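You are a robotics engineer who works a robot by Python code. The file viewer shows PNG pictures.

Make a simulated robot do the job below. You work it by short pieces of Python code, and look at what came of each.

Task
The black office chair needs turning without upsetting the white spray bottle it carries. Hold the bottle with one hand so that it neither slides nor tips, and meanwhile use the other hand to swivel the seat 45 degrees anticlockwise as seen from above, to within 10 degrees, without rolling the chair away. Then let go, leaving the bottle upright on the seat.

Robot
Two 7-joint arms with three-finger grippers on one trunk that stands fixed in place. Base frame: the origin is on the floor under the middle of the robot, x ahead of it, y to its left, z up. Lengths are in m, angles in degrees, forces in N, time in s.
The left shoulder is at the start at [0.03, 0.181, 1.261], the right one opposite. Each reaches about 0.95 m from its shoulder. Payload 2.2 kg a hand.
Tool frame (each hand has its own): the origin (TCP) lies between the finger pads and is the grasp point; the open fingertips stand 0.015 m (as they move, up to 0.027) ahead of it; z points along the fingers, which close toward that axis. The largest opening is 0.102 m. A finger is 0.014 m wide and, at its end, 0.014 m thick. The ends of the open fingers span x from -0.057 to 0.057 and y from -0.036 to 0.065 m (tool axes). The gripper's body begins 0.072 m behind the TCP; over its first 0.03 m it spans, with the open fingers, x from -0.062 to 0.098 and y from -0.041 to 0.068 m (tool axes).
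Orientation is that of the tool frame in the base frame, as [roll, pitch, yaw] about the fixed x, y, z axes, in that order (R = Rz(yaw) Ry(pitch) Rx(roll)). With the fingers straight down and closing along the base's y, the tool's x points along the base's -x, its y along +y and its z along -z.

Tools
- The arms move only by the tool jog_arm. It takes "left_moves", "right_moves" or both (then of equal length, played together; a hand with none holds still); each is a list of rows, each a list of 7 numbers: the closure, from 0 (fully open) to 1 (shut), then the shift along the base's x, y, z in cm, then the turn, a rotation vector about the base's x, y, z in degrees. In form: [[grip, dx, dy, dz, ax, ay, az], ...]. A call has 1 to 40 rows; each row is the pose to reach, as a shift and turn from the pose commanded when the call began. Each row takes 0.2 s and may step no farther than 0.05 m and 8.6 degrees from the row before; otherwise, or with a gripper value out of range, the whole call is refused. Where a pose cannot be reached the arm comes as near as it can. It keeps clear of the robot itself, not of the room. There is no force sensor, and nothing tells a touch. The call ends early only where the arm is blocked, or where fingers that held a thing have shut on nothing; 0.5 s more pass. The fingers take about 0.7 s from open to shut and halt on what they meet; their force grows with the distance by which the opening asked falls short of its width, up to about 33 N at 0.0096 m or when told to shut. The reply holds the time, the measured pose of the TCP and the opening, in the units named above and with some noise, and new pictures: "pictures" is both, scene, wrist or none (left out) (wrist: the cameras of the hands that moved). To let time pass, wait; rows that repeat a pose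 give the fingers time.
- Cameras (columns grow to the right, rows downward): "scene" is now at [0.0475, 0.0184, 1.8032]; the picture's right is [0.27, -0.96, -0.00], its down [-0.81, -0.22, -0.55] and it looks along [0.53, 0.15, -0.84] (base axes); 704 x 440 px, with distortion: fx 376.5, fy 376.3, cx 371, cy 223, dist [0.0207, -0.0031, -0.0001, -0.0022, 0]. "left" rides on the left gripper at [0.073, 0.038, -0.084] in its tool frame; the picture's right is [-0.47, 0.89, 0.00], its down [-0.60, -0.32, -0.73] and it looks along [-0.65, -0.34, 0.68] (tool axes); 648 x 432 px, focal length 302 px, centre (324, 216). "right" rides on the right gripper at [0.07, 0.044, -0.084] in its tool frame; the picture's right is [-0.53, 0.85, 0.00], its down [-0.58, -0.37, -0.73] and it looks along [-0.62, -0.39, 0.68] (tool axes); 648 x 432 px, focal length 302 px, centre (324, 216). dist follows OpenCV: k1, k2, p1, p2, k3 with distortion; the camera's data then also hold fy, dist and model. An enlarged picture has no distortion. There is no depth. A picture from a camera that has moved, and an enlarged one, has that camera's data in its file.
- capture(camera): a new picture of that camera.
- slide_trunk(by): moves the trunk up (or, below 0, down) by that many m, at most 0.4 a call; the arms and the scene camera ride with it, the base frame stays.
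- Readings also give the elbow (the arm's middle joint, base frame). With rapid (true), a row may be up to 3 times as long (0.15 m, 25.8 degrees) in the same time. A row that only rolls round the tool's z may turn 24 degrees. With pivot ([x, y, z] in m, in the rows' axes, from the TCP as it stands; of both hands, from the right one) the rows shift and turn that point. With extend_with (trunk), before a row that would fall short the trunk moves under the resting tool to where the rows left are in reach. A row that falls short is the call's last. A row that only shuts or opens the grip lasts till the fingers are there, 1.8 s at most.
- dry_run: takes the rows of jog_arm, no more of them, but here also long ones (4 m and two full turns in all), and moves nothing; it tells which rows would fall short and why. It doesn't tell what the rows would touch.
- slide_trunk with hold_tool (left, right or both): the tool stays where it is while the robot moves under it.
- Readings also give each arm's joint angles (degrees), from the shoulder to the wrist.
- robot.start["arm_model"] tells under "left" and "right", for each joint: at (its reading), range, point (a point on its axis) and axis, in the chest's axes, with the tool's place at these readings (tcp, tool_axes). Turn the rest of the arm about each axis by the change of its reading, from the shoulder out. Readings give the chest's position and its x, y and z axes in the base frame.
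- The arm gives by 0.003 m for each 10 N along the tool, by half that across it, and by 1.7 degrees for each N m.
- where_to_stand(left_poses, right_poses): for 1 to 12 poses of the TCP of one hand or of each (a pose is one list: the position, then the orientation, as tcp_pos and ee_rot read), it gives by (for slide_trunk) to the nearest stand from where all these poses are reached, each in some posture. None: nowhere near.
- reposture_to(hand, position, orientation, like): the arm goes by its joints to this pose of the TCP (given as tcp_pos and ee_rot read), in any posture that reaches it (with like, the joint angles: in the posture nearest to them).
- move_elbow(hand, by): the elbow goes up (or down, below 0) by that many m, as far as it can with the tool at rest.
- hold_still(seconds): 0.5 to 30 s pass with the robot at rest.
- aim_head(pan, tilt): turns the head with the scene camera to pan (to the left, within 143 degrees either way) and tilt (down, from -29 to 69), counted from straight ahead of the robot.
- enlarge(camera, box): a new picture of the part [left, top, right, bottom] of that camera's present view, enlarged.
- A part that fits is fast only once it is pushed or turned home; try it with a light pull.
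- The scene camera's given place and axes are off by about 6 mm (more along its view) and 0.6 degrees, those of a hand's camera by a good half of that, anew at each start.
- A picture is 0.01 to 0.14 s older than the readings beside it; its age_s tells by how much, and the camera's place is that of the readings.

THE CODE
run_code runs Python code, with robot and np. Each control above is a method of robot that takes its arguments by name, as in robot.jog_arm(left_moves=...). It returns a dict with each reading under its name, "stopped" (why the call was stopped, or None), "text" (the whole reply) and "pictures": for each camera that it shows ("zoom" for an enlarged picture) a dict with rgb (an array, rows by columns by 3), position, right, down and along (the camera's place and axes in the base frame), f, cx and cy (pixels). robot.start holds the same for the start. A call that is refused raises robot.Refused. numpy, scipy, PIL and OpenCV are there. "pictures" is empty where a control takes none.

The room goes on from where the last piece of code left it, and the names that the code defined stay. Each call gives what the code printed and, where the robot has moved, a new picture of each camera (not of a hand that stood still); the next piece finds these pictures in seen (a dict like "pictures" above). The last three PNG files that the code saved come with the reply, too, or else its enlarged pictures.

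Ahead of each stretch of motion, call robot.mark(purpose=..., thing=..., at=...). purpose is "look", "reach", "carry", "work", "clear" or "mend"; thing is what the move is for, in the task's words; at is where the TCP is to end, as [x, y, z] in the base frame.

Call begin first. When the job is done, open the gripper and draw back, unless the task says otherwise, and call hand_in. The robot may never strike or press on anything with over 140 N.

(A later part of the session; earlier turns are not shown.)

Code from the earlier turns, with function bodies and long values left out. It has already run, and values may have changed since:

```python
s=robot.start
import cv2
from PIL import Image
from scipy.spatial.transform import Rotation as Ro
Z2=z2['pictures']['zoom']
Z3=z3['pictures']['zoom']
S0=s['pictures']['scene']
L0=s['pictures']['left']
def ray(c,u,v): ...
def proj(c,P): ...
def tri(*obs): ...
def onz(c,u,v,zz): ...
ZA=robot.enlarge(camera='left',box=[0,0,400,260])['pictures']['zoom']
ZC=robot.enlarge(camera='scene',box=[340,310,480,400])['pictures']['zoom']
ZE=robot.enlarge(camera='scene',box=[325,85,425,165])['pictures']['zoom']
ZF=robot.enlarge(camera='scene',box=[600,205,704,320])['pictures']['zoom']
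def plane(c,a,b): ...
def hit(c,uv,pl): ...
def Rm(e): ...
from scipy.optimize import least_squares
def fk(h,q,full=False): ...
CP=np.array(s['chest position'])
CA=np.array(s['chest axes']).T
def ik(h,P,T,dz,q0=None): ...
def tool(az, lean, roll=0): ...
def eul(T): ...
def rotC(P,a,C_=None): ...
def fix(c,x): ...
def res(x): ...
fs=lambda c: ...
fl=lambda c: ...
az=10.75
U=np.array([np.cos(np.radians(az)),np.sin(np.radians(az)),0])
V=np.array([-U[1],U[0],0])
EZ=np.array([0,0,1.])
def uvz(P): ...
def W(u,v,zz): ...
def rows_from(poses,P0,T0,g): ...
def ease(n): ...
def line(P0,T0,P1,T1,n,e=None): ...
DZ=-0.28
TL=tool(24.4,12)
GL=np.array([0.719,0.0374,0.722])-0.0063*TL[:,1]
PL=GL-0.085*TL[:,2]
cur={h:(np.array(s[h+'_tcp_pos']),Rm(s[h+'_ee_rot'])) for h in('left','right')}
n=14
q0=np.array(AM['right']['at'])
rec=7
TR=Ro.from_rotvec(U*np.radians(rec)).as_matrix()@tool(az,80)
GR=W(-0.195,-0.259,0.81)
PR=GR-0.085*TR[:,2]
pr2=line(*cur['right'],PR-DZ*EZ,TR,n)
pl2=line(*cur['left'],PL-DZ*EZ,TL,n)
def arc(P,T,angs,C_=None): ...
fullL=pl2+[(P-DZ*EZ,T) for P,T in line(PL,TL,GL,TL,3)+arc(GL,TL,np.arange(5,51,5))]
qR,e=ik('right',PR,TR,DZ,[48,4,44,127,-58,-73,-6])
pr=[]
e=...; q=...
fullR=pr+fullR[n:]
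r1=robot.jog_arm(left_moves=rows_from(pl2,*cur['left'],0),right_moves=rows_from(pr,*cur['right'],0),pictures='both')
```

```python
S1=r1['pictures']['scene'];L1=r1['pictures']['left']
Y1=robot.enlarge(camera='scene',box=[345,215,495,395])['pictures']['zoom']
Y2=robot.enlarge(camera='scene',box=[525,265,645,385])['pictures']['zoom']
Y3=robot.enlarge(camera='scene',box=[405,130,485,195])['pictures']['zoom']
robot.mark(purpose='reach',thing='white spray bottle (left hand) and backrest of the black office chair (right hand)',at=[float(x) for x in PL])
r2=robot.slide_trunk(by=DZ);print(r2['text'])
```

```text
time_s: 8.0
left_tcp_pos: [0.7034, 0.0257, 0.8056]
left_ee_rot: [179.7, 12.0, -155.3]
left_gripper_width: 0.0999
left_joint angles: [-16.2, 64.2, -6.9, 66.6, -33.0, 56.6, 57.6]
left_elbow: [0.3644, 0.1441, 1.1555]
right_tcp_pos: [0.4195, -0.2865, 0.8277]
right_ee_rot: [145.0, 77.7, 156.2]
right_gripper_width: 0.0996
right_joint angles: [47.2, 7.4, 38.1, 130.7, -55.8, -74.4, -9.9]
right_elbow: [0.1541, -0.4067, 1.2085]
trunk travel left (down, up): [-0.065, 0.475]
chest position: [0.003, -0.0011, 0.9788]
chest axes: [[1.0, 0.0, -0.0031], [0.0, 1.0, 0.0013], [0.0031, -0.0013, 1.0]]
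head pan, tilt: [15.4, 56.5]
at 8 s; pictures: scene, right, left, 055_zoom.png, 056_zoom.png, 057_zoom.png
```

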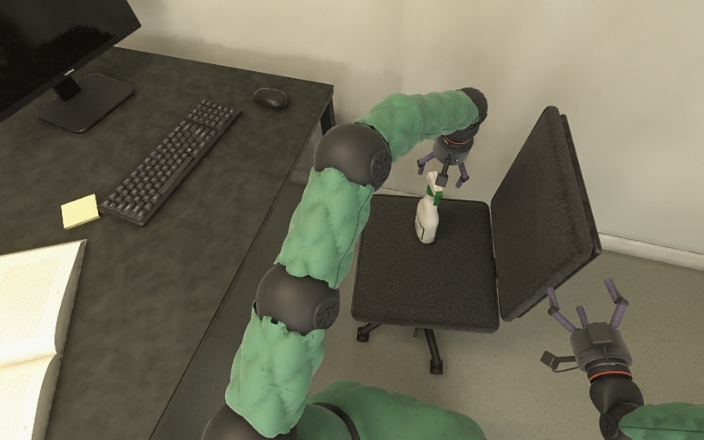

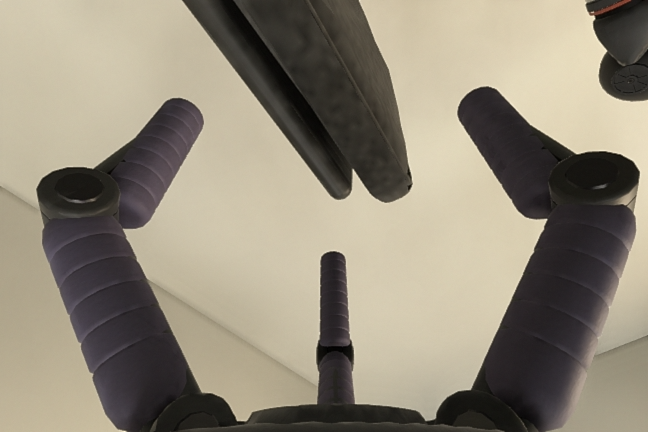

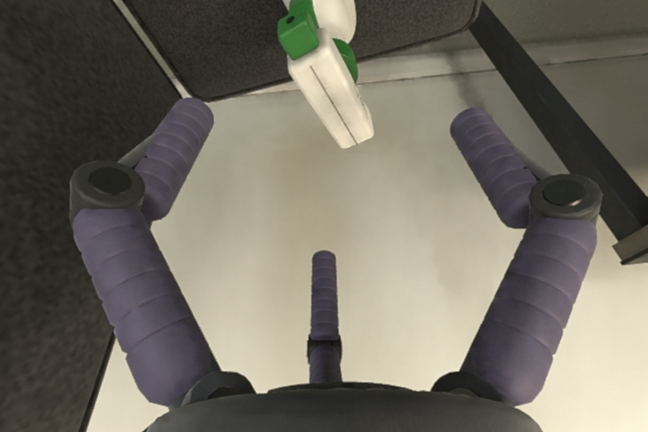

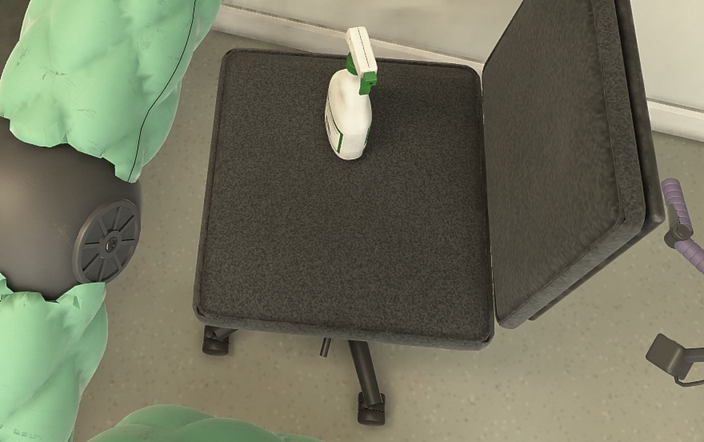

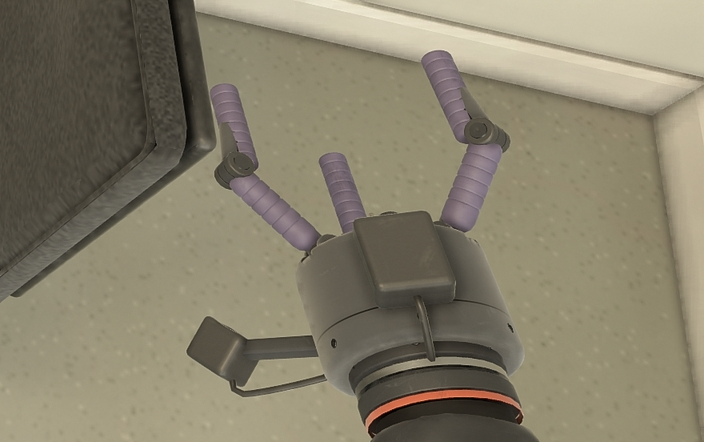

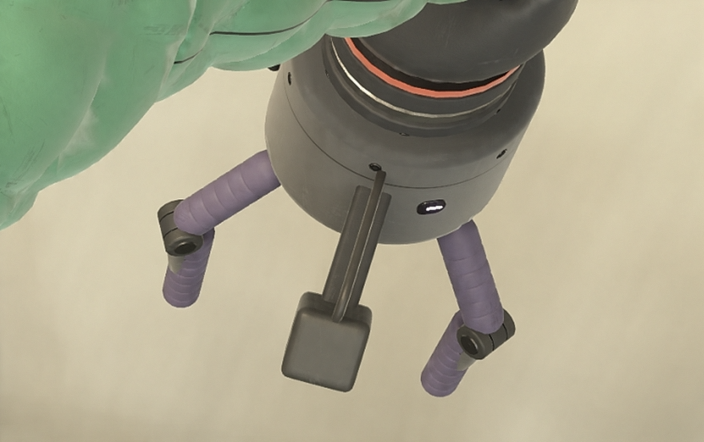

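```python
S2=seen['scene'];L2=seen['left'];R2=seen['right']
X1=robot.enlarge(camera='left',box=[230,0,430,160])['pictures']['zoom']
X2=robot.enlarge(camera='right',box=[160,0,480,215])['pictures']['zoom']
X3=robot.enlarge(camera='scene',box=[490,215,650,335])['pictures']['zoom']
```

```text
at 8 s; pictures: 060_zoom.png, 061_zoom.png, 062_zoom.png
```

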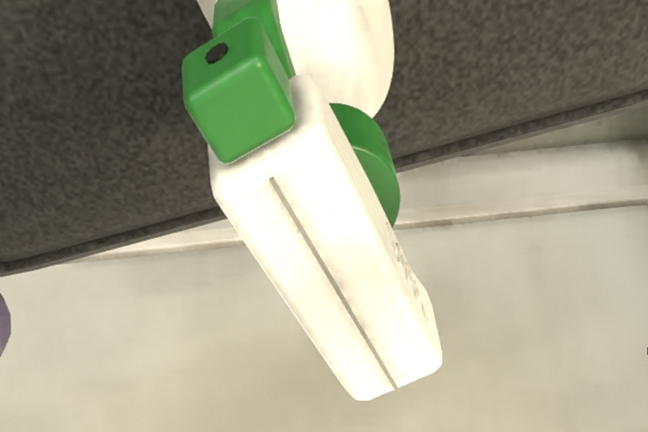

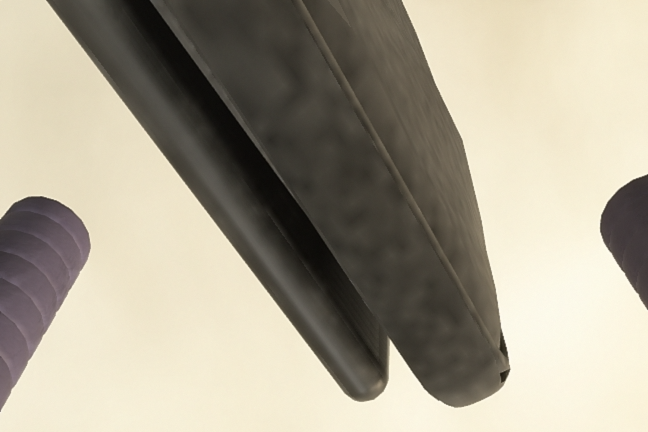

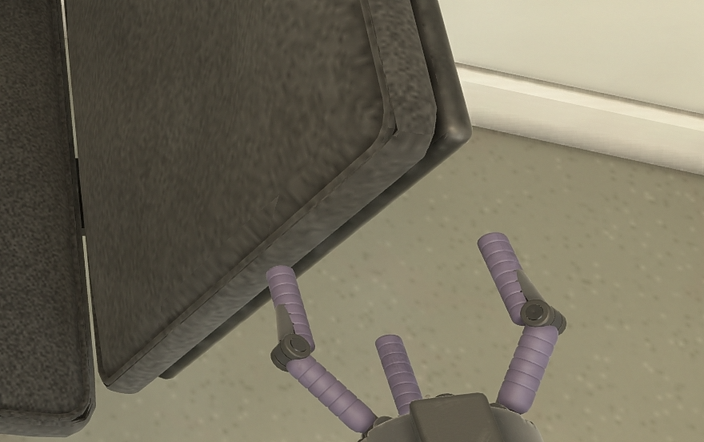

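```python
X4=robot.enlarge(camera='scene',box=[345,185,510,340])['pictures']['zoom']
X5=robot.enlarge(camera='scene',box=[345,305,465,380])['pictures']['zoom']
X6=robot.enlarge(camera='scene',box=[390,150,480,250])['pictures']['zoom']
```

```text
at 8 s; pictures: 063_zoom.png, 064_zoom.png, 065_zoom.png
```

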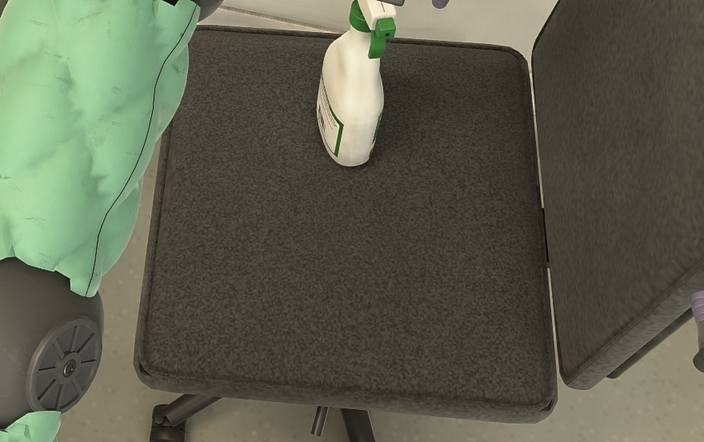

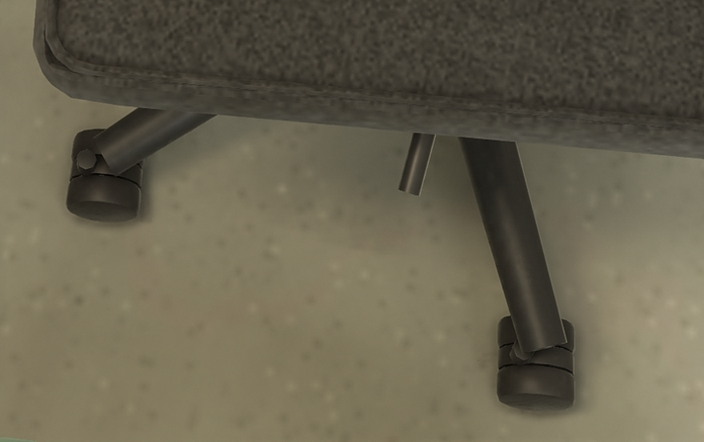

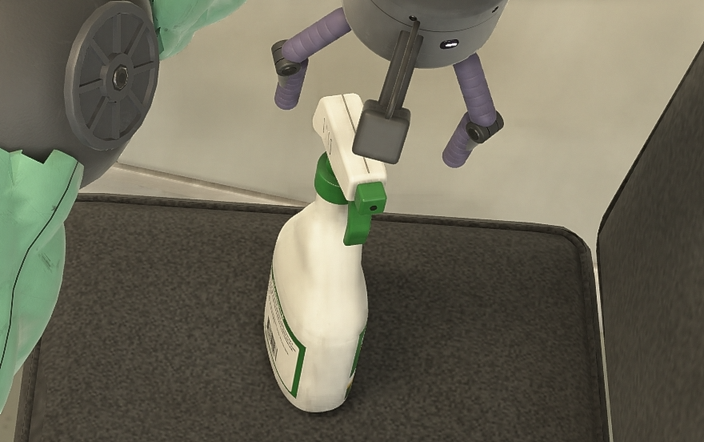

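```python
tipobs=[(s,'left',ZE,[(221,277),(447,234),(388,401)]),(s,'right',ZF,[(235,261),None,(433,398)]),
 (r1,'right',Y2,[(224,93),(437,61),(332,162)]),(r1,'left',Y3,[(180,295),None,(438,384)])]
pts={'gn':[('s',Z2,391,152),('l',Z3,215,207),('l',X1,272,177),('s',X6,368,174)],
'gf':[('s',Z2,366,63),('l',Z3,352,302),('l',X1,396,388),('s',X6,343,96)],
'hole':[('s',Z2,396,187),('l',X1,217,52),('s',X6,374,208)],
'snf':[('s',ZC,98,160),('s',X5,52,52),('s',X4,143,366)],
'snb':[('s',ZC,668,213),('s',X4,545,405)],
'bnt':[('s',X3,393,131),('r',X2,505,360),('s',Y2,155,146)],
'shell':[('s',X3,456,130),('r',X2,365,380),('s',Y2,200,141)],
'pin1':[('s',ZC,115,201),('s',X5,86,159)],
'table':[('s',S0,341,148),('s',S2,333,85),('l',L0,517,107),('l',L1,527,122),('l',L2,622,262)]}
names=list(pts)
init=np.array([tri(*[(fs(c) if k=='s' else c,u,v) for k,c,u,v in pts[nm]])[0] for nm in names])
def res(x):
    X={'s':x[:6],'l':x[6:12],'r':x[12:18]};r=[]
    for rd,h,Z,uv in tipobs:
        R=Rm(rd[h+'_ee_rot']);p=np.array(rd[h+'_tcp_pos'])
        for a,o in zip((90,210,330),uv):
            if o is None: continue
            q=p+R@np.array([0.057*np.cos(np.radians(a)),0.057*np.sin(np.radians(a)),0.011+x[18]/1000])
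            r+=list((proj(fix(Z,X['s']),q)-o)/Z['f']*900/1.5)
    for i,nm in enumerate(names):
        P=init[i]+x[19+3*i:22+3*i]/1000
        for k,c,u,v in pts[nm]:
            d=np.linalg.norm(P-c['position']);r+=list((proj(fix(c,X[k]),P)-(u,v))/c['f']*d*1000/(1.2+d*1000/c['f']))
    r+=list(X['s'][:3]/0.5)+list(X['s'][3:]/5)+list(X['l'][:3]/0.25)+list(X['l'][3:]/2.5)+list(X['r'][:3]/0.25)+list(X['r'][3:]/2.5)+[x[18]/2]
    return np.array(r)
o=least_squares(res,np.zeros(19+3*len(names)));print(o.x[:19].round(2),np.abs(o.fun).max(),o.fun.std())
XS,XL,XR=o.x[:6],o.x[6:12],o.x[12:18];fr=lambda c:fix(c,XR)
PT={nm:init[i]+o.x[19+3*i:22+3*i]/1000 for i,nm in enumerate(names)}
for nm in names:print(nm,PT[nm].round(4),uvz(PT[nm]))
d=PT['gf']-PT['gn'];print('head az',np.degrees(np.arctan2(d[1],d[0])))
d=PT['snf']-PT['snb'];print('seat az',np.degrees(np.arctan2(d[1],d[0])))
zs=(PT['snf'][2]+PT['snb'][2])/2
print('far piping',[uvz(onz(fs(c),u,v,zs)) for c,u,v in[(X6,85,198),(X6,560,231),(Z2,100,111),(Z2,600,148)]],[uvz(onz(fl(X1),u,v,zs)) for u,v in[(10,268),(640,96)]])
print('near piping',[uvz(onz(fs(c),u,v,zs)) for c,u,v in[(X4,165,376),(X4,525,408),(ZC,125,168),(ZC,640,213)]])
print('front piping',[uvz(onz(fs(c),u,v,zs)) for c,u,v in[(X4,143,345),(X4,158,210),(Z2,70,135)]])
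print('back piping',[uvz(onz(fs(c),u,v,zs)) for c,u,v in[(X4,551,385),(X4,524,70),(Z2,634,180)]])
for zl in (0.07,0.09):
  a1,a2=onz(fs(X5),103,157,zl),onz(fs(X5),178,112,zl+0.01);b1,b2=onz(fs(X5),542,347,zl),onz(fs(X5),488,140,zl+0.02)
  t=np.linalg.solve(np.array([(a2-a1)[:2],-(b2-b1)[:2]]).T,(b1-a1)[:2]);print('legs meet',a1+(a2-a1)*t[0])
  m=(a1+b1)/2;dd=a1-b1;print('pentagon',m+np.array([dd[1],-dd[0],0])/2/np.tan(np.radians(36)))
# backrest near edge lines
for name,A,B in [('piping',((300,0),(495,345)),((378,150),(125,372))),('cushion rear',((150,0),(420,385)),((425,155),(140,390))),('shell rear',((47,0),(345,392)),((468,142),(172,379)))]:
    pl=plane(fs(X3),*B);print(name,[uvz(hit(fr(X2),a,pl)) for a in A])
print('head edges',[onz(fl(X1),u,v,0.737) for u,v in[(215,195),(325,140),(355,398),(441,367)]])
```

```text
[-0.24 -0.54  0.3  -4.44 -3.71 -0.88 -0.08  0.17  0.27 -1.05  1.65 -1.15
 -0.09 -0.07  0.04 -1.75  2.82  1.4   1.3 ] 1.7041087549558709 0.5958862023319458
gn [0.6907 0.0243 0.7363] [ 0.0459 -0.0033  0.7363]
gf [0.7512 0.0505 0.7311] [0.1102 0.0111 0.7311]
hole [0.6761 0.0171 0.7224] [ 0.0302 -0.0077  0.7224]
snf [0.3751 0.1744 0.5255] [-0.2362  0.203   0.5255]
snb [ 0.46   -0.2144  0.4687] [-0.2253 -0.1948  0.4687]
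bnt [ 0.4902 -0.2626  0.8864] [-0.2046 -0.2478  0.8864]
shell [ 0.5099 -0.3021  0.8707] [-0.1926 -0.2903  0.8707]
pin1 [0.4628 0.2027 0.059 ] [-0.1447  0.2144  0.059 ]
table [1.0018 0.4214 0.7528] [0.4256 0.3287 0.7528]
head az 23.39426562535663
seat az 102.31829459807685
far piping [array([0.1966, 0.1805, 0.4971]), array([ 0.1914, -0.1832,  0.4971]), array([0.2058, 0.1829, 0.4971]), array([ 0.2016, -0.1811,  0.4971])] [array([ 0.1986, -0.1651,  0.4971]), array([0.2021, 0.1532, 0.4971])]
near piping [array([-0.2345,  0.1829,  0.4971]), array([-0.2391, -0.1665,  0.4971]), array([-0.2322,  0.1847,  0.4971]), array([-0.2347, -0.1695,  0.4971])]
front piping [array([-0.2045,  0.208 ,  0.4971]), array([-0.052 ,  0.208 ,  0.4971]), array([0.1837, 0.2032, 0.4971])]
back piping [array([-0.2142, -0.1936,  0.4971]), array([ 0.163 , -0.1999,  0.4971]), array([ 0.1767, -0.2039,  0.4971])]
legs meet [0.64306444 0.003857   0.11575623]
pentagon [0.64939548 0.01097661 0.07      ]
legs meet [0.63452812 0.00394    0.13573267]
pentagon [0.64110508 0.01118952 0.09      ]
piping [array([-0.2115, -0.2347,  0.7733]), array([-0.211, -0.244,  0.875])]
cushion rear [array([-0.2071, -0.2627,  0.7511]), array([-0.2093, -0.2711,  0.8749])]
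shell rear [array([-0.1964, -0.2867,  0.7325]), array([-0.1962, -0.2993,  0.8694])]
head edges [array([0.6927, 0.0142, 0.737 ]), array([0.6849, 0.0342, 0.737 ]), array([0.7466, 0.0398, 0.737 ]), array([0.7397, 0.0595, 0.737 ])]
at 8 s; pictures: none, as the robot has not moved
```

```python
for c,A,B in[(X5,(104,175),(536,362)),(ZC,(128,213),(440,350))]:
  for zl in (0.025,0.035):
    a1,b1=onz(fs(c),*A,zl),onz(fs(c),*B,zl);m=(a1+b1)/2;dd=a1-b1
    print(a1,b1,'pentagon',(m+np.array([dd[1],-dd[0],0])/2/np.tan(np.radians(36))).round(4),np.linalg.norm(dd)/2/np.sin(np.radians(36)))
for zl in (0.34,0.38):print('lever',uvz(onz(fs(X5),408,192,zl)),uvz(onz(fs(X5),423,135,zl)),uvz(onz(fs(ZC),343,246,zl)))
print('bar',[uvz(tri((fs(X4),*a),(fl(ZA),*b))[0]) for a,b in[((543,207),(325,106)),((548,266),(288,68))]])
pl=plane(fl(ZA),(430,176),(605,37));print('far edge',[uvz(hit(fs(c),a,pl)) for c,a in[(X6,(85,195)),(X6,(560,227)),(Z2,(100,107)),(Z2,(600,144))]])
for zs in (0.46,0.47):
  print(zs,'front',[uvz(onz(fs(c),u,v,zs))[1] for c,u,v in[(X4,143,345),(X4,158,210),(Z2,70,135)]],'back',[uvz(onz(fs(c),u,v,zs))[1] for c,u,v in[(X4,551,385),(X4,524,70),(Z2,634,180)]])
im=np.clip(X5['rgb'].astype(float)*2.2,0,255).astype(np.uint8).copy()
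for cc,col in(((0.647,0.011),(255,0,0)),((0.643,0.023),(0,255,255))):
    for e in (onz(fs(X5),103,157,0.07),onz(fs(X5),542,347,0.07)):
        cv2.line(im,tuple(proj(fs(X5),e).round().astype(int)),tuple(proj(fs(X5),[*cc,0.11]).round().astype(int)),col,1)
Image.fromarray(im).save('legs.png')
```

```text
[0.465  0.1921 0.025 ] [ 0.4221 -0.1119  0.025 ] pentagon [0.6528 0.0106 0.025 ] 0.26116006395984265
[0.4622 0.191  0.035 ] [ 0.4196 -0.111   0.035 ] pentagon [0.6487 0.0107 0.035 ] 0.25943979466202527
[0.4636 0.1911 0.025 ] [ 0.4223 -0.1119  0.025 ] pentagon [0.6515 0.0112 0.025 ] 0.26013047759438335
[0.4613 0.1902 0.035 ] [ 0.4202 -0.1111  0.035 ] pentagon [0.6481 0.0113 0.035 ] 0.258674644745206
lever [-0.2336  0.0223  0.34  ] [-0.2022  0.0148  0.34  ] [-0.2352  0.0223  0.34  ]
lever [-0.2456  0.0254  0.38  ] [-0.2152  0.0182  0.38  ] [-0.2447  0.0248  0.38  ]
bar [array([ 0.0359, -0.2376,  0.4068]), array([-0.0355, -0.2388,  0.3978])]
far edge [array([0.2314, 0.1834, 0.4555]), array([ 0.217 , -0.1918,  0.4684]), array([0.2285, 0.1848, 0.4654]), array([ 0.2125, -0.1841,  0.4846])]
0.46 front [np.float64(0.2113), np.float64(0.2113), np.float64(0.2057)] back [np.float64(-0.2047), np.float64(-0.2113), np.float64(-0.213)]
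0.47 front [np.float64(0.2104), np.float64(0.2105), np.float64(0.205)] back [np.float64(-0.2018), np.float64(-0.2081), np.float64(-0.2106)]
at 8 s; pictures: legs.png
```

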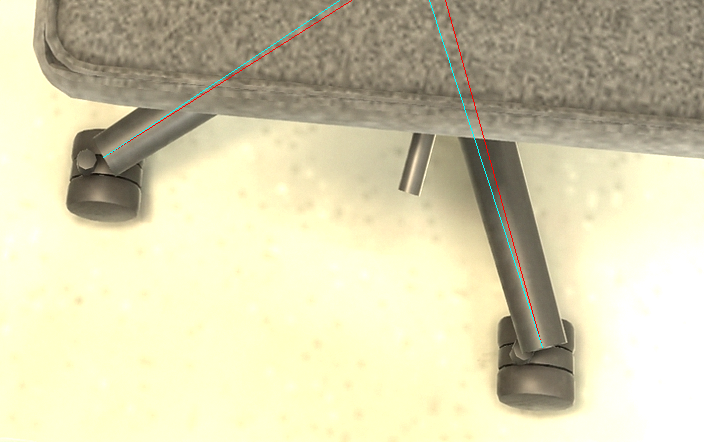

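```python
AX=np.array([0.646,0.016,0])
for h,c,f_,uv in(('right',R2,fr,[(481,107),(333,262),(182,118)]),('left',L2,fl,[(471,128),(324,261),(191,118)])):
    R=Rm(r2[h+'_ee_rot']);p=np.array(r2[h+'_tcp_pos'])
    print(h,'cam in tool',(R.T@(c['position']-p)).round(4))
    for a,o_ in zip((90,210,330),uv):
        q=p+R@np.array([0.057*np.cos(np.radians(a)),0.057*np.sin(np.radians(a)),0.011]);print(a,o_,proj(c,q).round(0),proj(f_(c),q).round(0))
res0=res
def res2(x):
    r=list(res0(x[:-1]));X={'left':x[6:12],'right':x[12:18]}
    for h,c,uv in(('right',R2,[(481,107),(333,262),(182,118)]),('left',L2,[(471,128),(324,261),(191,118)])):
        R=Rm(r2[h+'_ee_rot']);p=np.array(r2[h+'_tcp_pos'])
        for a,o_ in zip((90,210,330),uv):
            q=p+R@np.array([0.057*np.cos(np.radians(a)),0.057*np.sin(np.radians(a)),0.011+x[-1]/1000]);r+=list((proj(fix(c,X[h]),q)-o_)/2.5)
    return np.array(r+[x[-1]/2])
o2=least_squares(res2,np.r_[o.x,0]);print(o2.x[:19].round(2),o2.x[-1],np.abs(o2.fun).max(),o2.fun.std())
XS,XL,XR=o2.x[:6],o2.x[6:12],o2.x[12:18]
PT={nm:init[i]+o2.x[19+3*i:22+3*i]/1000 for i,nm in enumerate(names)}
for nm in names:print(nm,PT[nm].round(4),uvz(PT[nm]))
for name,A,B in [('piping',((300,0),(495,345)),((378,150),(125,372))),('cushion rear',((150,0),(420,385)),((425,155),(140,390))),('shell rear',((47,0),(345,392)),((468,142),(172,379)))]:
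    pl=plane(fs(X3),*B);print(name,[uvz(hit(fr(X2),a,pl)) for a in A])
print('far edge of front face',[uvz(hit(fr(X2),a,(W(0.2,0,0),U))) for a in((403,0),(461,135))])
```

```text
right cam in tool [ 0.0697  0.0432 -0.0854]
90 (481, 107) [466. 113.] [474. 103.]
210 (333, 262) [329. 260.] [333. 255.]
330 (182, 118) [183. 124.] [186. 114.]
left cam in tool [ 0.0734  0.0365 -0.0837]
90 (471, 128) [474. 126.] [474. 121.]
210 (324, 261) [323. 262.] [324. 258.]
330 (191, 118) [187. 115.] [190. 111.]
[-0.31 -0.59  0.3  -3.77 -4.53 -0.96 -0.12  0.13  0.24 -0.64  1.07 -3.27
 -0.07 -0.07  0.01 -2.12  1.7   3.63  1.43] -1.9037284823339766 1.6806806291005765 0.5952088531449086
gn [0.6894 0.0246 0.7366] [ 0.0447 -0.0028  0.7366]
gf [0.7501 0.0508 0.7313] [0.1092 0.0116 0.7313]
hole [0.6727 0.0174 0.7264] [ 0.0269 -0.0067  0.7264]
snf [0.3734 0.1741 0.5291] [-0.2379  0.203   0.5291]
snb [ 0.458  -0.2134  0.4725] [-0.2271 -0.1934  0.4725]
bnt [ 0.4908 -0.2629  0.8852] [-0.2041 -0.2482  0.8852]
shell [ 0.5103 -0.3022  0.8698] [-0.1922 -0.2904  0.8698]
pin1 [0.46   0.2024 0.0647] [-0.1475  0.2147  0.0647]
table [1.0004 0.4218 0.7532] [0.4244 0.3295 0.7532]
piping [array([-0.211 , -0.2352,  0.7733]), array([-0.2105, -0.2444,  0.8738])]
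cushion rear [array([-0.2071, -0.2628,  0.7514]), array([-0.2092, -0.271 ,  0.8736])]
shell rear [array([-0.1967, -0.2864,  0.7332]), array([-0.1964, -0.2987,  0.8681])]
far edge of front face [array([ 0.2   , -0.2309,  0.8033]), array([ 0.2   , -0.2462,  0.9115])]
at 8 s; pictures: none, as the robot has not moved
```

```python
cmd={'left':(PL.copy(),TL.copy()),'right':(PR.copy(),TR.copy())}
def now(rd,h):return np.array(rd[h+'_tcp_pos']),Rm(rd[h+'_ee_rot'])
TL=tool(23.5,10);HC=np.array([0.7205,0.038,0.724]);GL=HC-0.0063*TL[:,1]-0.002*np.array([np.cos(0.41),np.sin(0.41),0])
TR=Ro.from_rotvec(U*np.radians(5.3)).as_matrix()@tool(az,82)
GR=W(-0.186,-0.277,0.81);MR=GR-0.043*TR[:,2]
robot.mark(purpose='reach',thing='white spray bottle (left hand) and backrest of the black office chair (right hand)',at=[float(x) for x in GL])
a,b=now(r2,'left'),now(r2,'right')
r3=robot.jog_arm(left_moves=rows_from(line(*a,GL,TL,6),*a,0),right_moves=rows_from(line(*b,MR,TR,6),*b,0),pictures='both')
print(r3['text'],GL,MR)
V1=robot.enlarge(camera='scene',box=[385,150,485,250])['pictures']['zoom']
V2=robot.enlarge(camera='scene',box=[490,215,650,335])['pictures']['zoom']
```

```text
time_s: 10.6
left_tcp_pos: [0.7224, 0.0309, 0.7246]
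left_ee_rot: [-179.7, 10.1, -156.7]
left_gripper_width: 0.0999
left_joint angles: [-12.5, 73.2, -5.6, 58.7, -31.8, 53.5, 53.2]
left_elbow: [0.3848, 0.1396, 1.0969]
right_tcp_pos: [0.4719, -0.2977, 0.8157]
right_ee_rot: [146.2, 80.6, 157.7]
right_gripper_width: 0.1001
right_joint angles: [42.0, 13.3, 37.8, 121.8, -51.8, -74.2, -9.1]
right_elbow: [0.1896, -0.4078, 1.1836]
left joints allow a turn about the tool's z of: [220.0, -120.0]
right joints allow a turn about the tool's z of: [180.0, -170.0]
trunk travel left (down, up): [-0.065, 0.475]
chest position: [0.0033, -0.0011, 0.9787]
chest axes: [[1.0, 0.0, -0.0033], [0.0, 1.0, 0.0013], [0.0033, -0.0013, 1.0]]
head pan, tilt: [15.4, 56.5] [0.72117788 0.0314253  0.724     ] [ 0.47220025 -0.29631779  0.81595886]
at 11 s; pictures: scene, right, left, 067_zoom.png, 068_zoom.png
```

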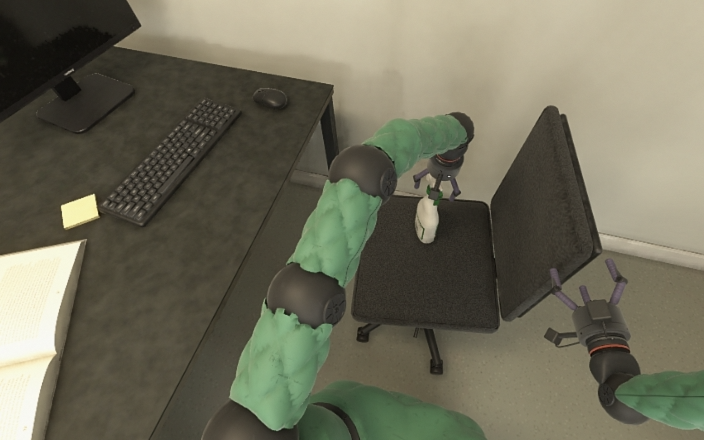

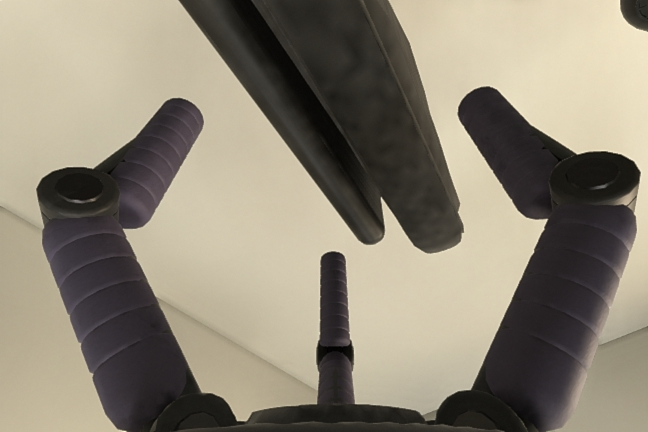

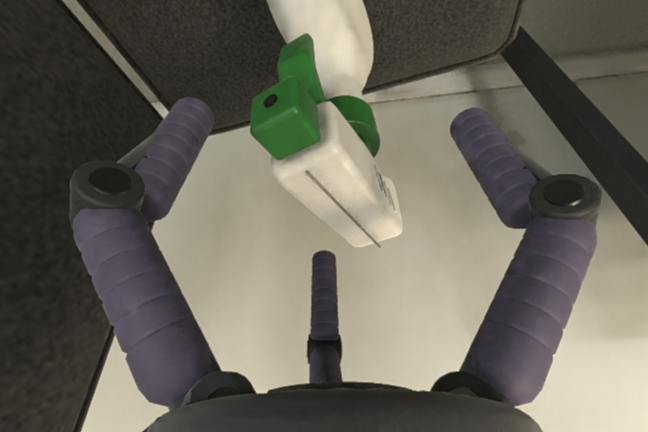

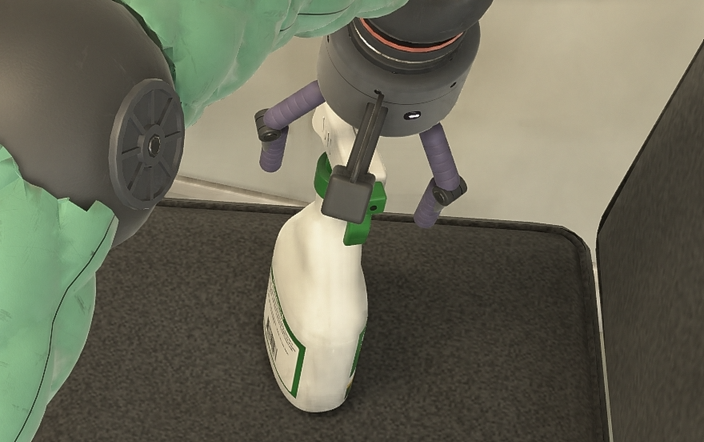

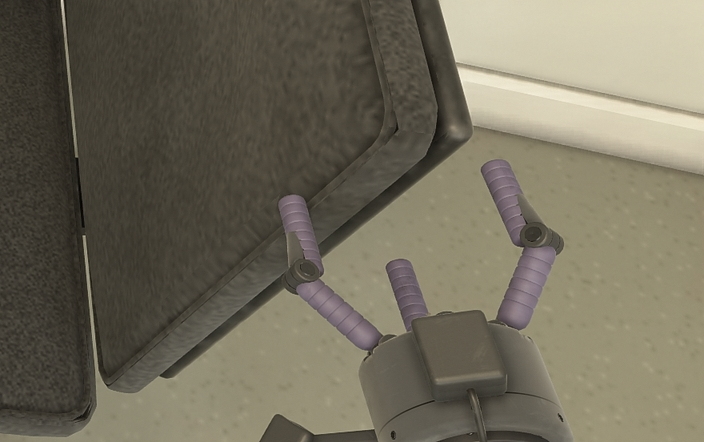

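```python
L3=r3['pictures']['left'];R3=r3['pictures']['right']
def intool(rd,h,P):p,R=now(rd,h);return (R.T@(np.array(P)-p)).round(4)
for nm,a,b in(('gn',(272,177),(306,171)),('gf',(396,388),(380,246)),('hole',(217,52),(270,100))):
    P,e=tri((fl(X1),*a),(fl(L3),*b));print(nm,P,e,intool(r3,'left',P),proj(fl(L3),PT[nm]).round(0),intool(r3,'left',PT[nm]))
for name,A,B,D in [('piping',((360,0),(456,215)),((378,150),(125,372)),((300,0),(495,345))),('shell rear',((179,0),(361,240)),((468,142),(172,379)),((47,0),(345,392)))]:
    pl=plane(fs(X3),*B);print(name,[intool(r3,'right',hit(fr(R3),a,pl)) for a in A])
    pl=plane(fr(X2),*D);print(name,[intool(r3,'right',hit(fr(R3),a,pl)) for a in A])
```

```text
gn [0.6885 0.0256 0.7381] [0.0007, 0.0007] [ 0.0303  0.0084 -0.0192] [300. 169.] [ 0.0302  0.0072 -0.0176]
gf [0.7456 0.0513 0.7349] [0.001, 0.001] [-0.0307  0.0095 -0.005 ] [374. 244.] [-0.0339  0.0073 -0.0008]
hole [0.6739 0.0184 0.7248] [0.0007, 0.0007] [ 0.0487  0.0077 -0.0089] [262.  99.] [ 0.0499  0.0072 -0.0108]
piping [array([0.0427, 0.0383, 0.0256]), array([-0.053 ,  0.038 ,  0.0131])]
piping [array([0.0408, 0.0381, 0.0337]), array([-0.0644,  0.0376,  0.0222])]
shell rear [array([ 0.0727, -0.0156,  0.043 ]), array([-0.0586, -0.0138,  0.0237])]
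shell rear [array([0.071 , 0.0007, 0.0068]), array([ 0.2643,  0.1284, -0.2531])]
at 11 s; pictures: none, as the robot has not moved
```

```python
robot.mark(purpose='reach',thing='white spray bottle (left hand) and backrest of the black office chair (right hand)',at=[float(x) for x in GL])
dl=0.0012*TL[:,1]*100
gl=[0.2,0.38,0.5,0.57,0.62,0.66,0.70]
lm=[[g,*map(float,dl),0,0,0] for g in gl]
dr=(GR-MR+0.0005*V)*100
rm=[[0,*map(float,dr*k),0,0,0] for k in ease(7)]
r4=robot.jog_arm(left_moves=lm,right_moves=rm,pictures='both');print(r4['text'])
V3=robot.enlarge(camera='scene',box=[385,150,485,250])['pictures']['zoom']
V4=robot.enlarge(camera='scene',box=[490,215,650,335])['pictures']['zoom']
```

```text
time_s: 12.7
left_tcp_pos: [0.7229, 0.0322, 0.7238]
left_ee_rot: [179.9, 10.1, -156.8]
left_gripper_width: 0.0342
left_joint angles: [-12.5, 73.2, -5.6, 58.6, -32.0, 53.8, 53.2]
left_elbow: [0.3848, 0.1396, 1.0969]
right_tcp_pos: [0.5148, -0.2886, 0.8095]
right_ee_rot: [145.9, 80.5, 157.4]
right_gripper_width: 0.0997
right_joint angles: [36.1, 17.0, 37.2, 116.6, -46.2, -72.2, -7.9]
right_elbow: [0.2154, -0.3962, 1.1762]
left joints allow a turn about the tool's z of: [220.0, -120.0]
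right joints allow a turn about the tool's z of: [180.0, -170.0]
trunk travel left (down, up): [-0.065, 0.475]
chest position: [0.0033, -0.001, 0.9787]
chest axes: [[1.0, 0.0, -0.0034], [0.0, 1.0, 0.0012], [0.0034, -0.0012, 1.0]]
head pan, tilt: [15.4, 56.5]
at 13 s; pictures: scene, right, left, 071_zoom.png, 072_zoom.png
```

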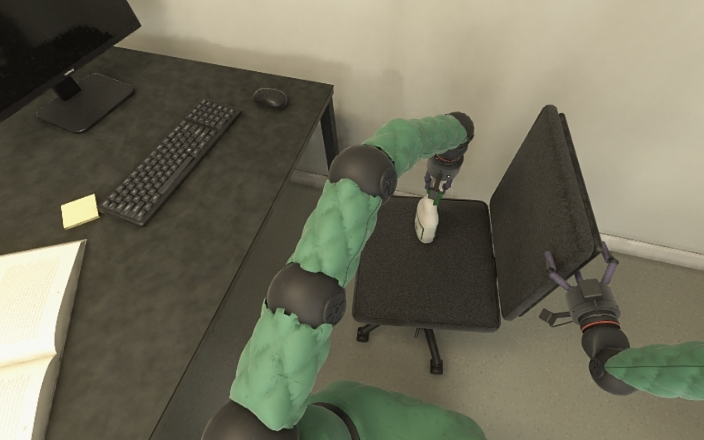

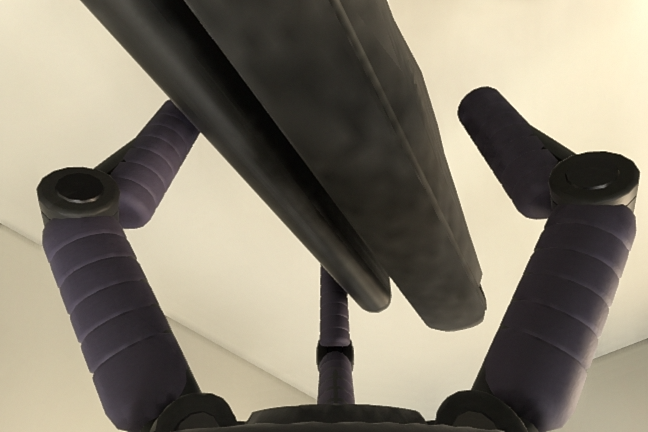

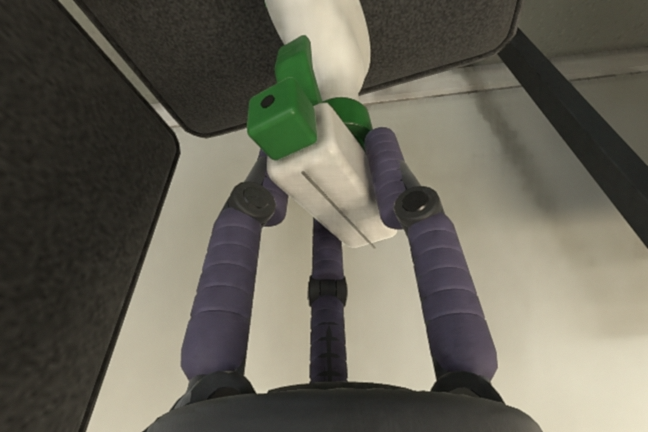

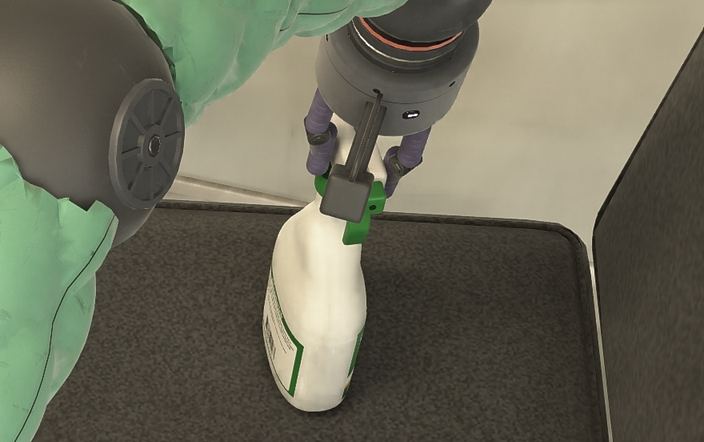

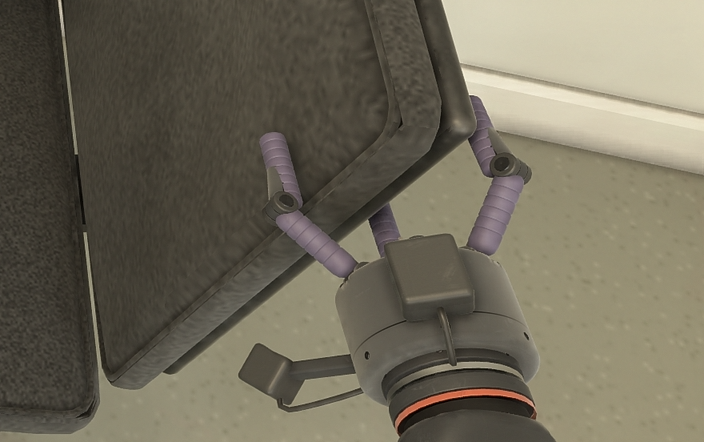

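```python
robot.mark(purpose='reach',thing='backrest of the black office chair',at=[float(x) for x in GR])
r5=robot.jog_arm(right_moves=[[g,0,0,0,0,0,0] for g in (0.12,0.25,0.6)],pictures='both');print(r5['text'])
L5=robot.capture(camera='left')['pictures']['left']
V5=robot.enlarge(camera='scene',box=[385,150,485,250])['pictures']['zoom']
V6=robot.enlarge(camera='scene',box=[490,215,650,335])['pictures']['zoom']
V7=robot.enlarge(camera='scene',box=[345,305,465,380])['pictures']['zoom']
```

```text
time_s: 13.9
left_tcp_pos: [0.7229, 0.0321, 0.7238]
left_ee_rot: [179.9, 10.1, -156.8]
left_gripper_width: 0.0342
left_joint angles: [-12.5, 73.2, -5.6, 58.6, -32.1, 53.9, 53.3]
left_elbow: [0.3848, 0.1396, 1.0969]
right_tcp_pos: [0.5146, -0.2888, 0.8096]
right_ee_rot: [145.7, 80.2, 157.1]
right_gripper_width: 0.0954
right_joint angles: [36.2, 16.9, 37.1, 116.6, -46.5, -72.1, -7.7]
right_elbow: [0.2174, -0.3989, 1.1764]
right joints allow a turn about the tool's z of: [180.0, -170.0]
trunk travel left (down, up): [-0.065, 0.475]
chest position: [0.0033, -0.0011, 0.9787]
chest axes: [[1.0, 0.0, -0.0034], [0.0001, 1.0, 0.0013], [0.0034, -0.0013, 1.0]]
head pan, tilt: [15.4, 56.5]
at 14 s; pictures: scene, right, 076_zoom.png, 077_zoom.png, 078_zoom.png
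```

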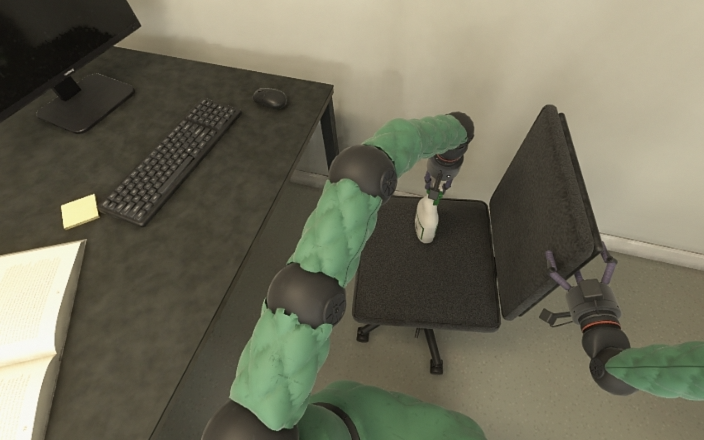

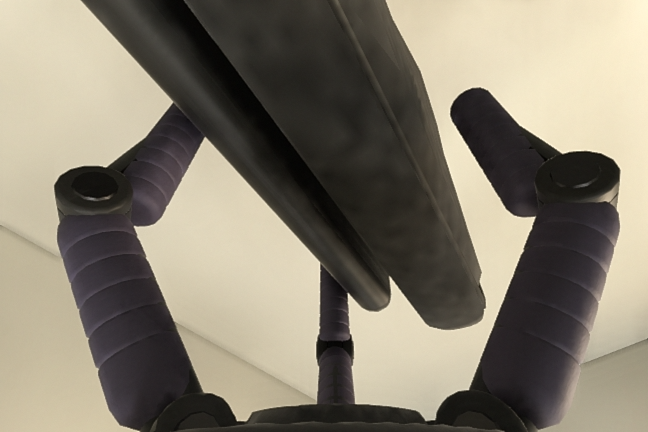

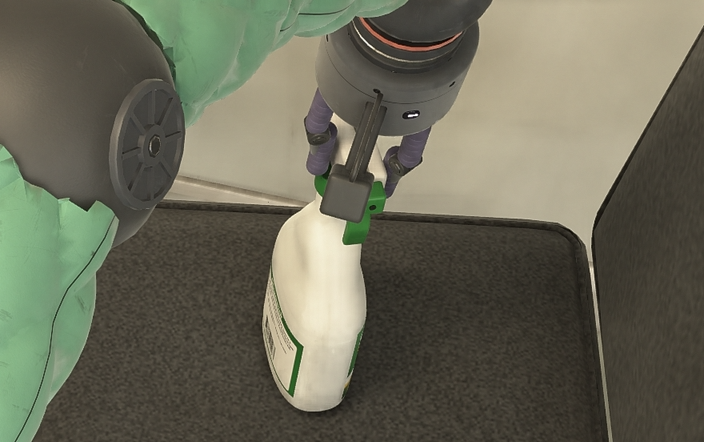

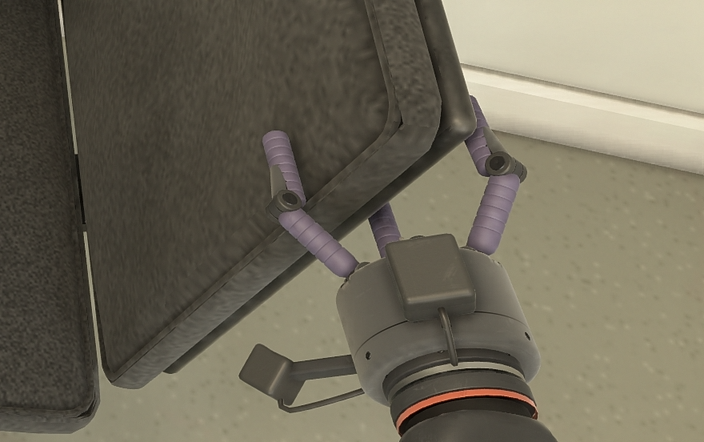

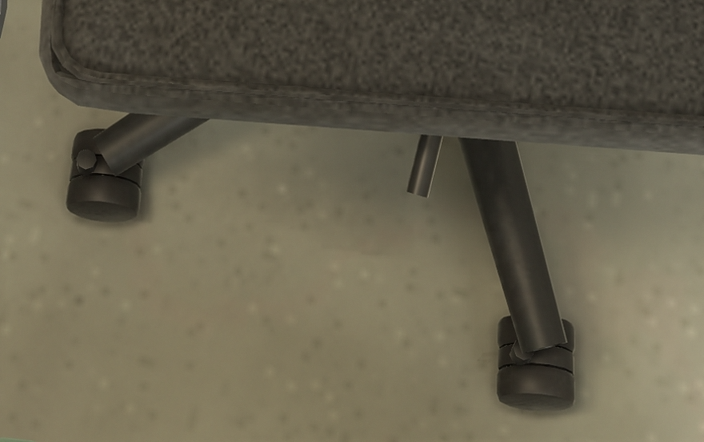

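```python
def arcrows(P,angs,g,ax):
    return [[g,*map(float,(rotC(P,a,ax)-P)*100),0,0,float(a)] for a in angs]
pl_,pr_=now(r5,'left')[0],now(r5,'right')[0]
full=np.arange(2,45,2)
print(robot.dry_run(left_moves=arcrows(pl_,full,0.70,AX),right_moves=arcrows(pr_,full,0.6,AX))['text'])
robot.mark(purpose='work',thing='seat of the black office chair, swivelled by its backrest while the left hand holds the white spray bottle',at=[float(x) for x in rotC(pr_,44,AX)])
angs=15*ease(8)
r6=robot.jog_arm(left_moves=arcrows(pl_,angs,0.70,AX),right_moves=arcrows(pr_,angs,0.6,AX),pictures='both');print(r6['text'])
print(rotC(pl_,15,AX),rotC(pr_,15,AX))
W1=robot.enlarge(camera='scene',box=[385,150,485,250])['pictures']['zoom']
W2=robot.enlarge(camera='scene',box=[345,175,530,360])['pictures']['zoom']
W3=robot.enlarge(camera='scene',box=[345,305,465,380])['pictures']['zoom']
```

```text
every row is in reach
time_s: 16.1
left_tcp_pos: [0.7137, 0.0497, 0.7242]
left_ee_rot: [179.9, 9.9, -141.8]
left_gripper_width: 0.0342
left_joint angles: [-11.6, 71.7, -4.7, 59.7, -33.6, 55.4, 68.3]
left_elbow: [0.3882, 0.1437, 1.1014]
right_tcp_pos: [0.5969, -0.3139, 0.8097]
right_ee_rot: [146.0, 80.5, 172.4]
right_gripper_width: 0.0954
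right_joint angles: [36.3, 27.9, 26.3, 99.4, -69.2, -62.0, 12.3]
right_elbow: [0.2408, -0.4104, 1.1567]
left joints allow a turn about the tool's z of: [240.0, -100.0]
right joints allow a turn about the tool's z of: [160.0, -190.0]
trunk travel left (down, up): [-0.065, 0.475]
chest position: [0.0033, -0.0016, 0.9787]
chest axes: [[1.0, 0.0, -0.0034], [0.0, 1.0, 0.0019], [0.0034, -0.0019, 1.0]]
head pan, tilt: [15.4, 56.5]
[0.71611271 0.05145459 0.7238    ] [ 0.59796539 -0.31242301  0.8096    ]
at 16 s; pictures: scene, right, left, 082_zoom.png, 083_zoom.png, 084_zoom.png
```

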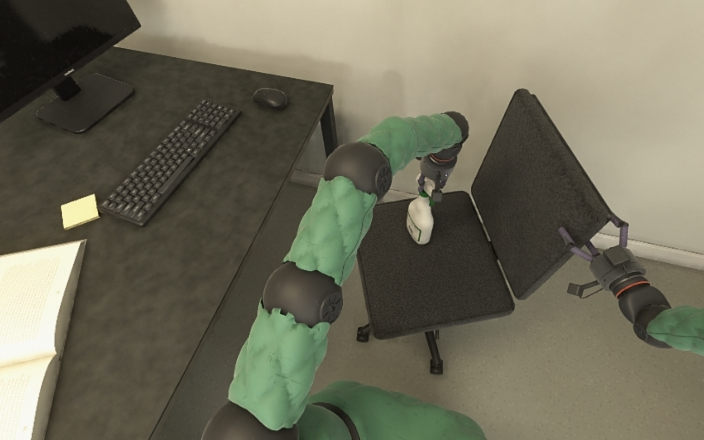

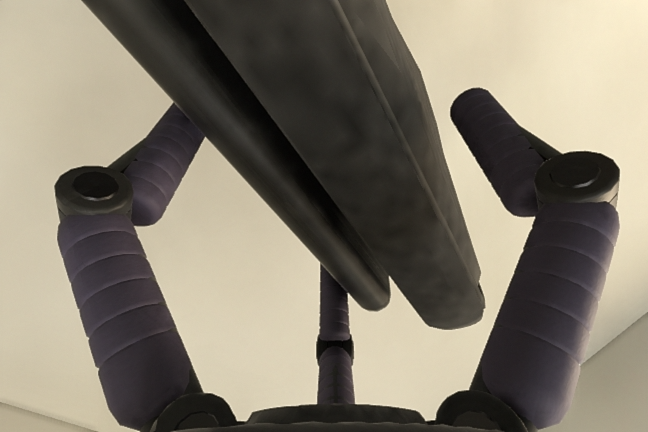

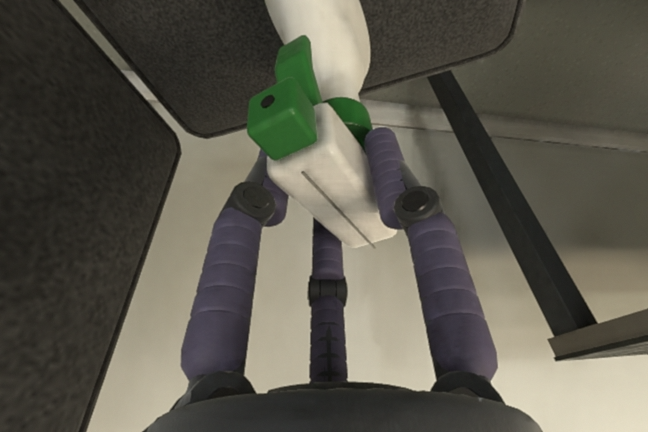

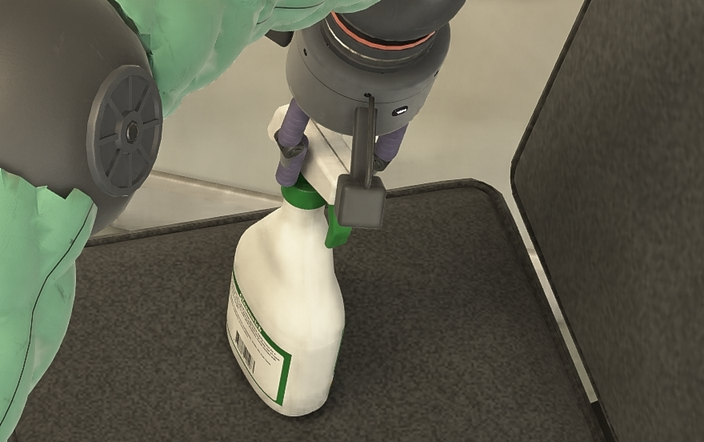

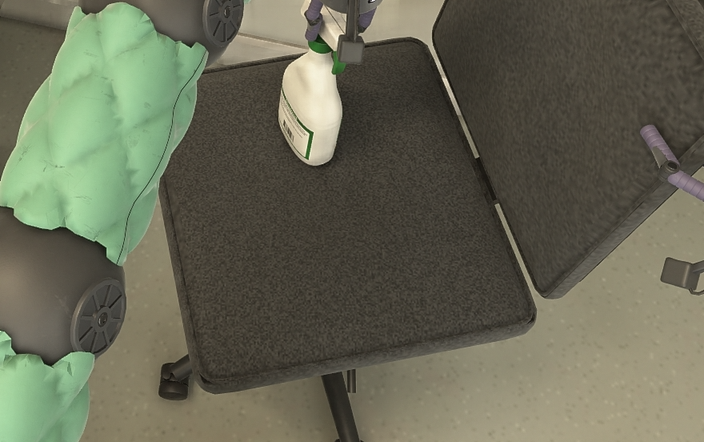

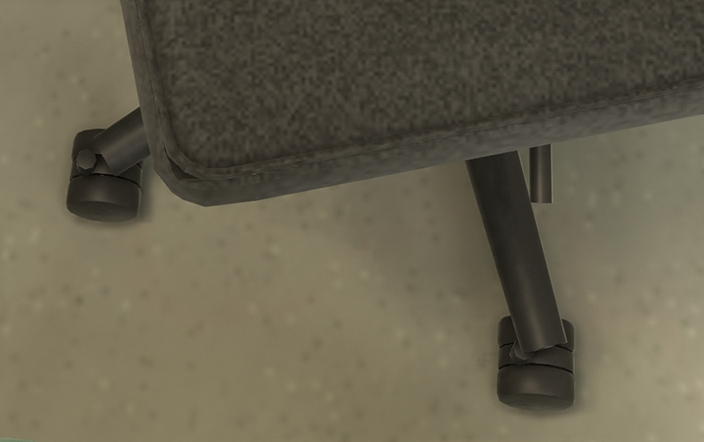

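```python
def ang(c,a,b,zz=0.465):d=onz(fs(c),*a,zz)-onz(fs(c),*b,zz);return np.degrees(np.arctan2(d[1],d[0]))
a0=ang(X5,(75,98),(703,157),0.43);print(a0,ang(V7,(80,105),(703,153),0.43)-a0,ang(W3,(210,206),(703,114),0.43)-a0)
pl2_,pr2_=rotC(pl_,15,AX),rotC(pr_,15,AX)
angs=29*ease(14)
r7=robot.jog_arm(left_moves=arcrows(pl2_,angs,0.70,AX),right_moves=arcrows(pr2_,angs,0.6,AX),pictures='both');print(r7['text'])
print(rotC(pl_,44,AX),rotC(pr_,44,AX))
Q1=robot.enlarge(camera='scene',box=[365,155,465,255])['pictures']['zoom']
Q2=robot.enlarge(camera='scene',box=[335,175,530,380])['pictures']['zoom']
Q3=robot.enlarge(camera='scene',box=[345,305,465,380])['pictures']['zoom']
```

```text
99.7768347771959 0.9739034492295957 15.96497021194422
time_s: 19.4
left_tcp_pos: [0.6882, 0.0802, 0.7244]
left_ee_rot: [179.9, 9.5, -112.7]
left_gripper_width: 0.0342
left_joint angles: [-10.3, 67.2, -2.2, 64.1, -34.9, 57.6, 97.9]
left_elbow: [0.3834, 0.1611, 1.1148]
right_tcp_pos: [0.763, -0.2977, 0.8102]
right_ee_rot: [146.5, 80.5, -157.5]
right_gripper_width: 0.0954
right_joint angles: [28.8, 68.3, 1.2, 47.3, -108.7, -72.3, 60.8]
right_elbow: [0.3457, -0.3793, 1.015]
left joints allow a turn about the tool's z of: [270.0, -70.0]
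right joints allow a turn about the tool's z of: [110.0, -240.0]
trunk travel left (down, up): [-0.065, 0.475]
chest position: [0.0047, -0.0023, 0.9789]
chest axes: [[1.0, -0.0001, -0.004], [0.0002, 1.0, 0.0023], [0.004, -0.0023, 1.0]]
head pan, tilt: [15.4, 56.5]
[0.69013323 0.0810006  0.7238    ] [ 0.76321062 -0.29453288  0.8096    ]
at 19 s; pictures: scene, right, left, 087_zoom.png, 088_zoom.png, 089_zoom.png
```

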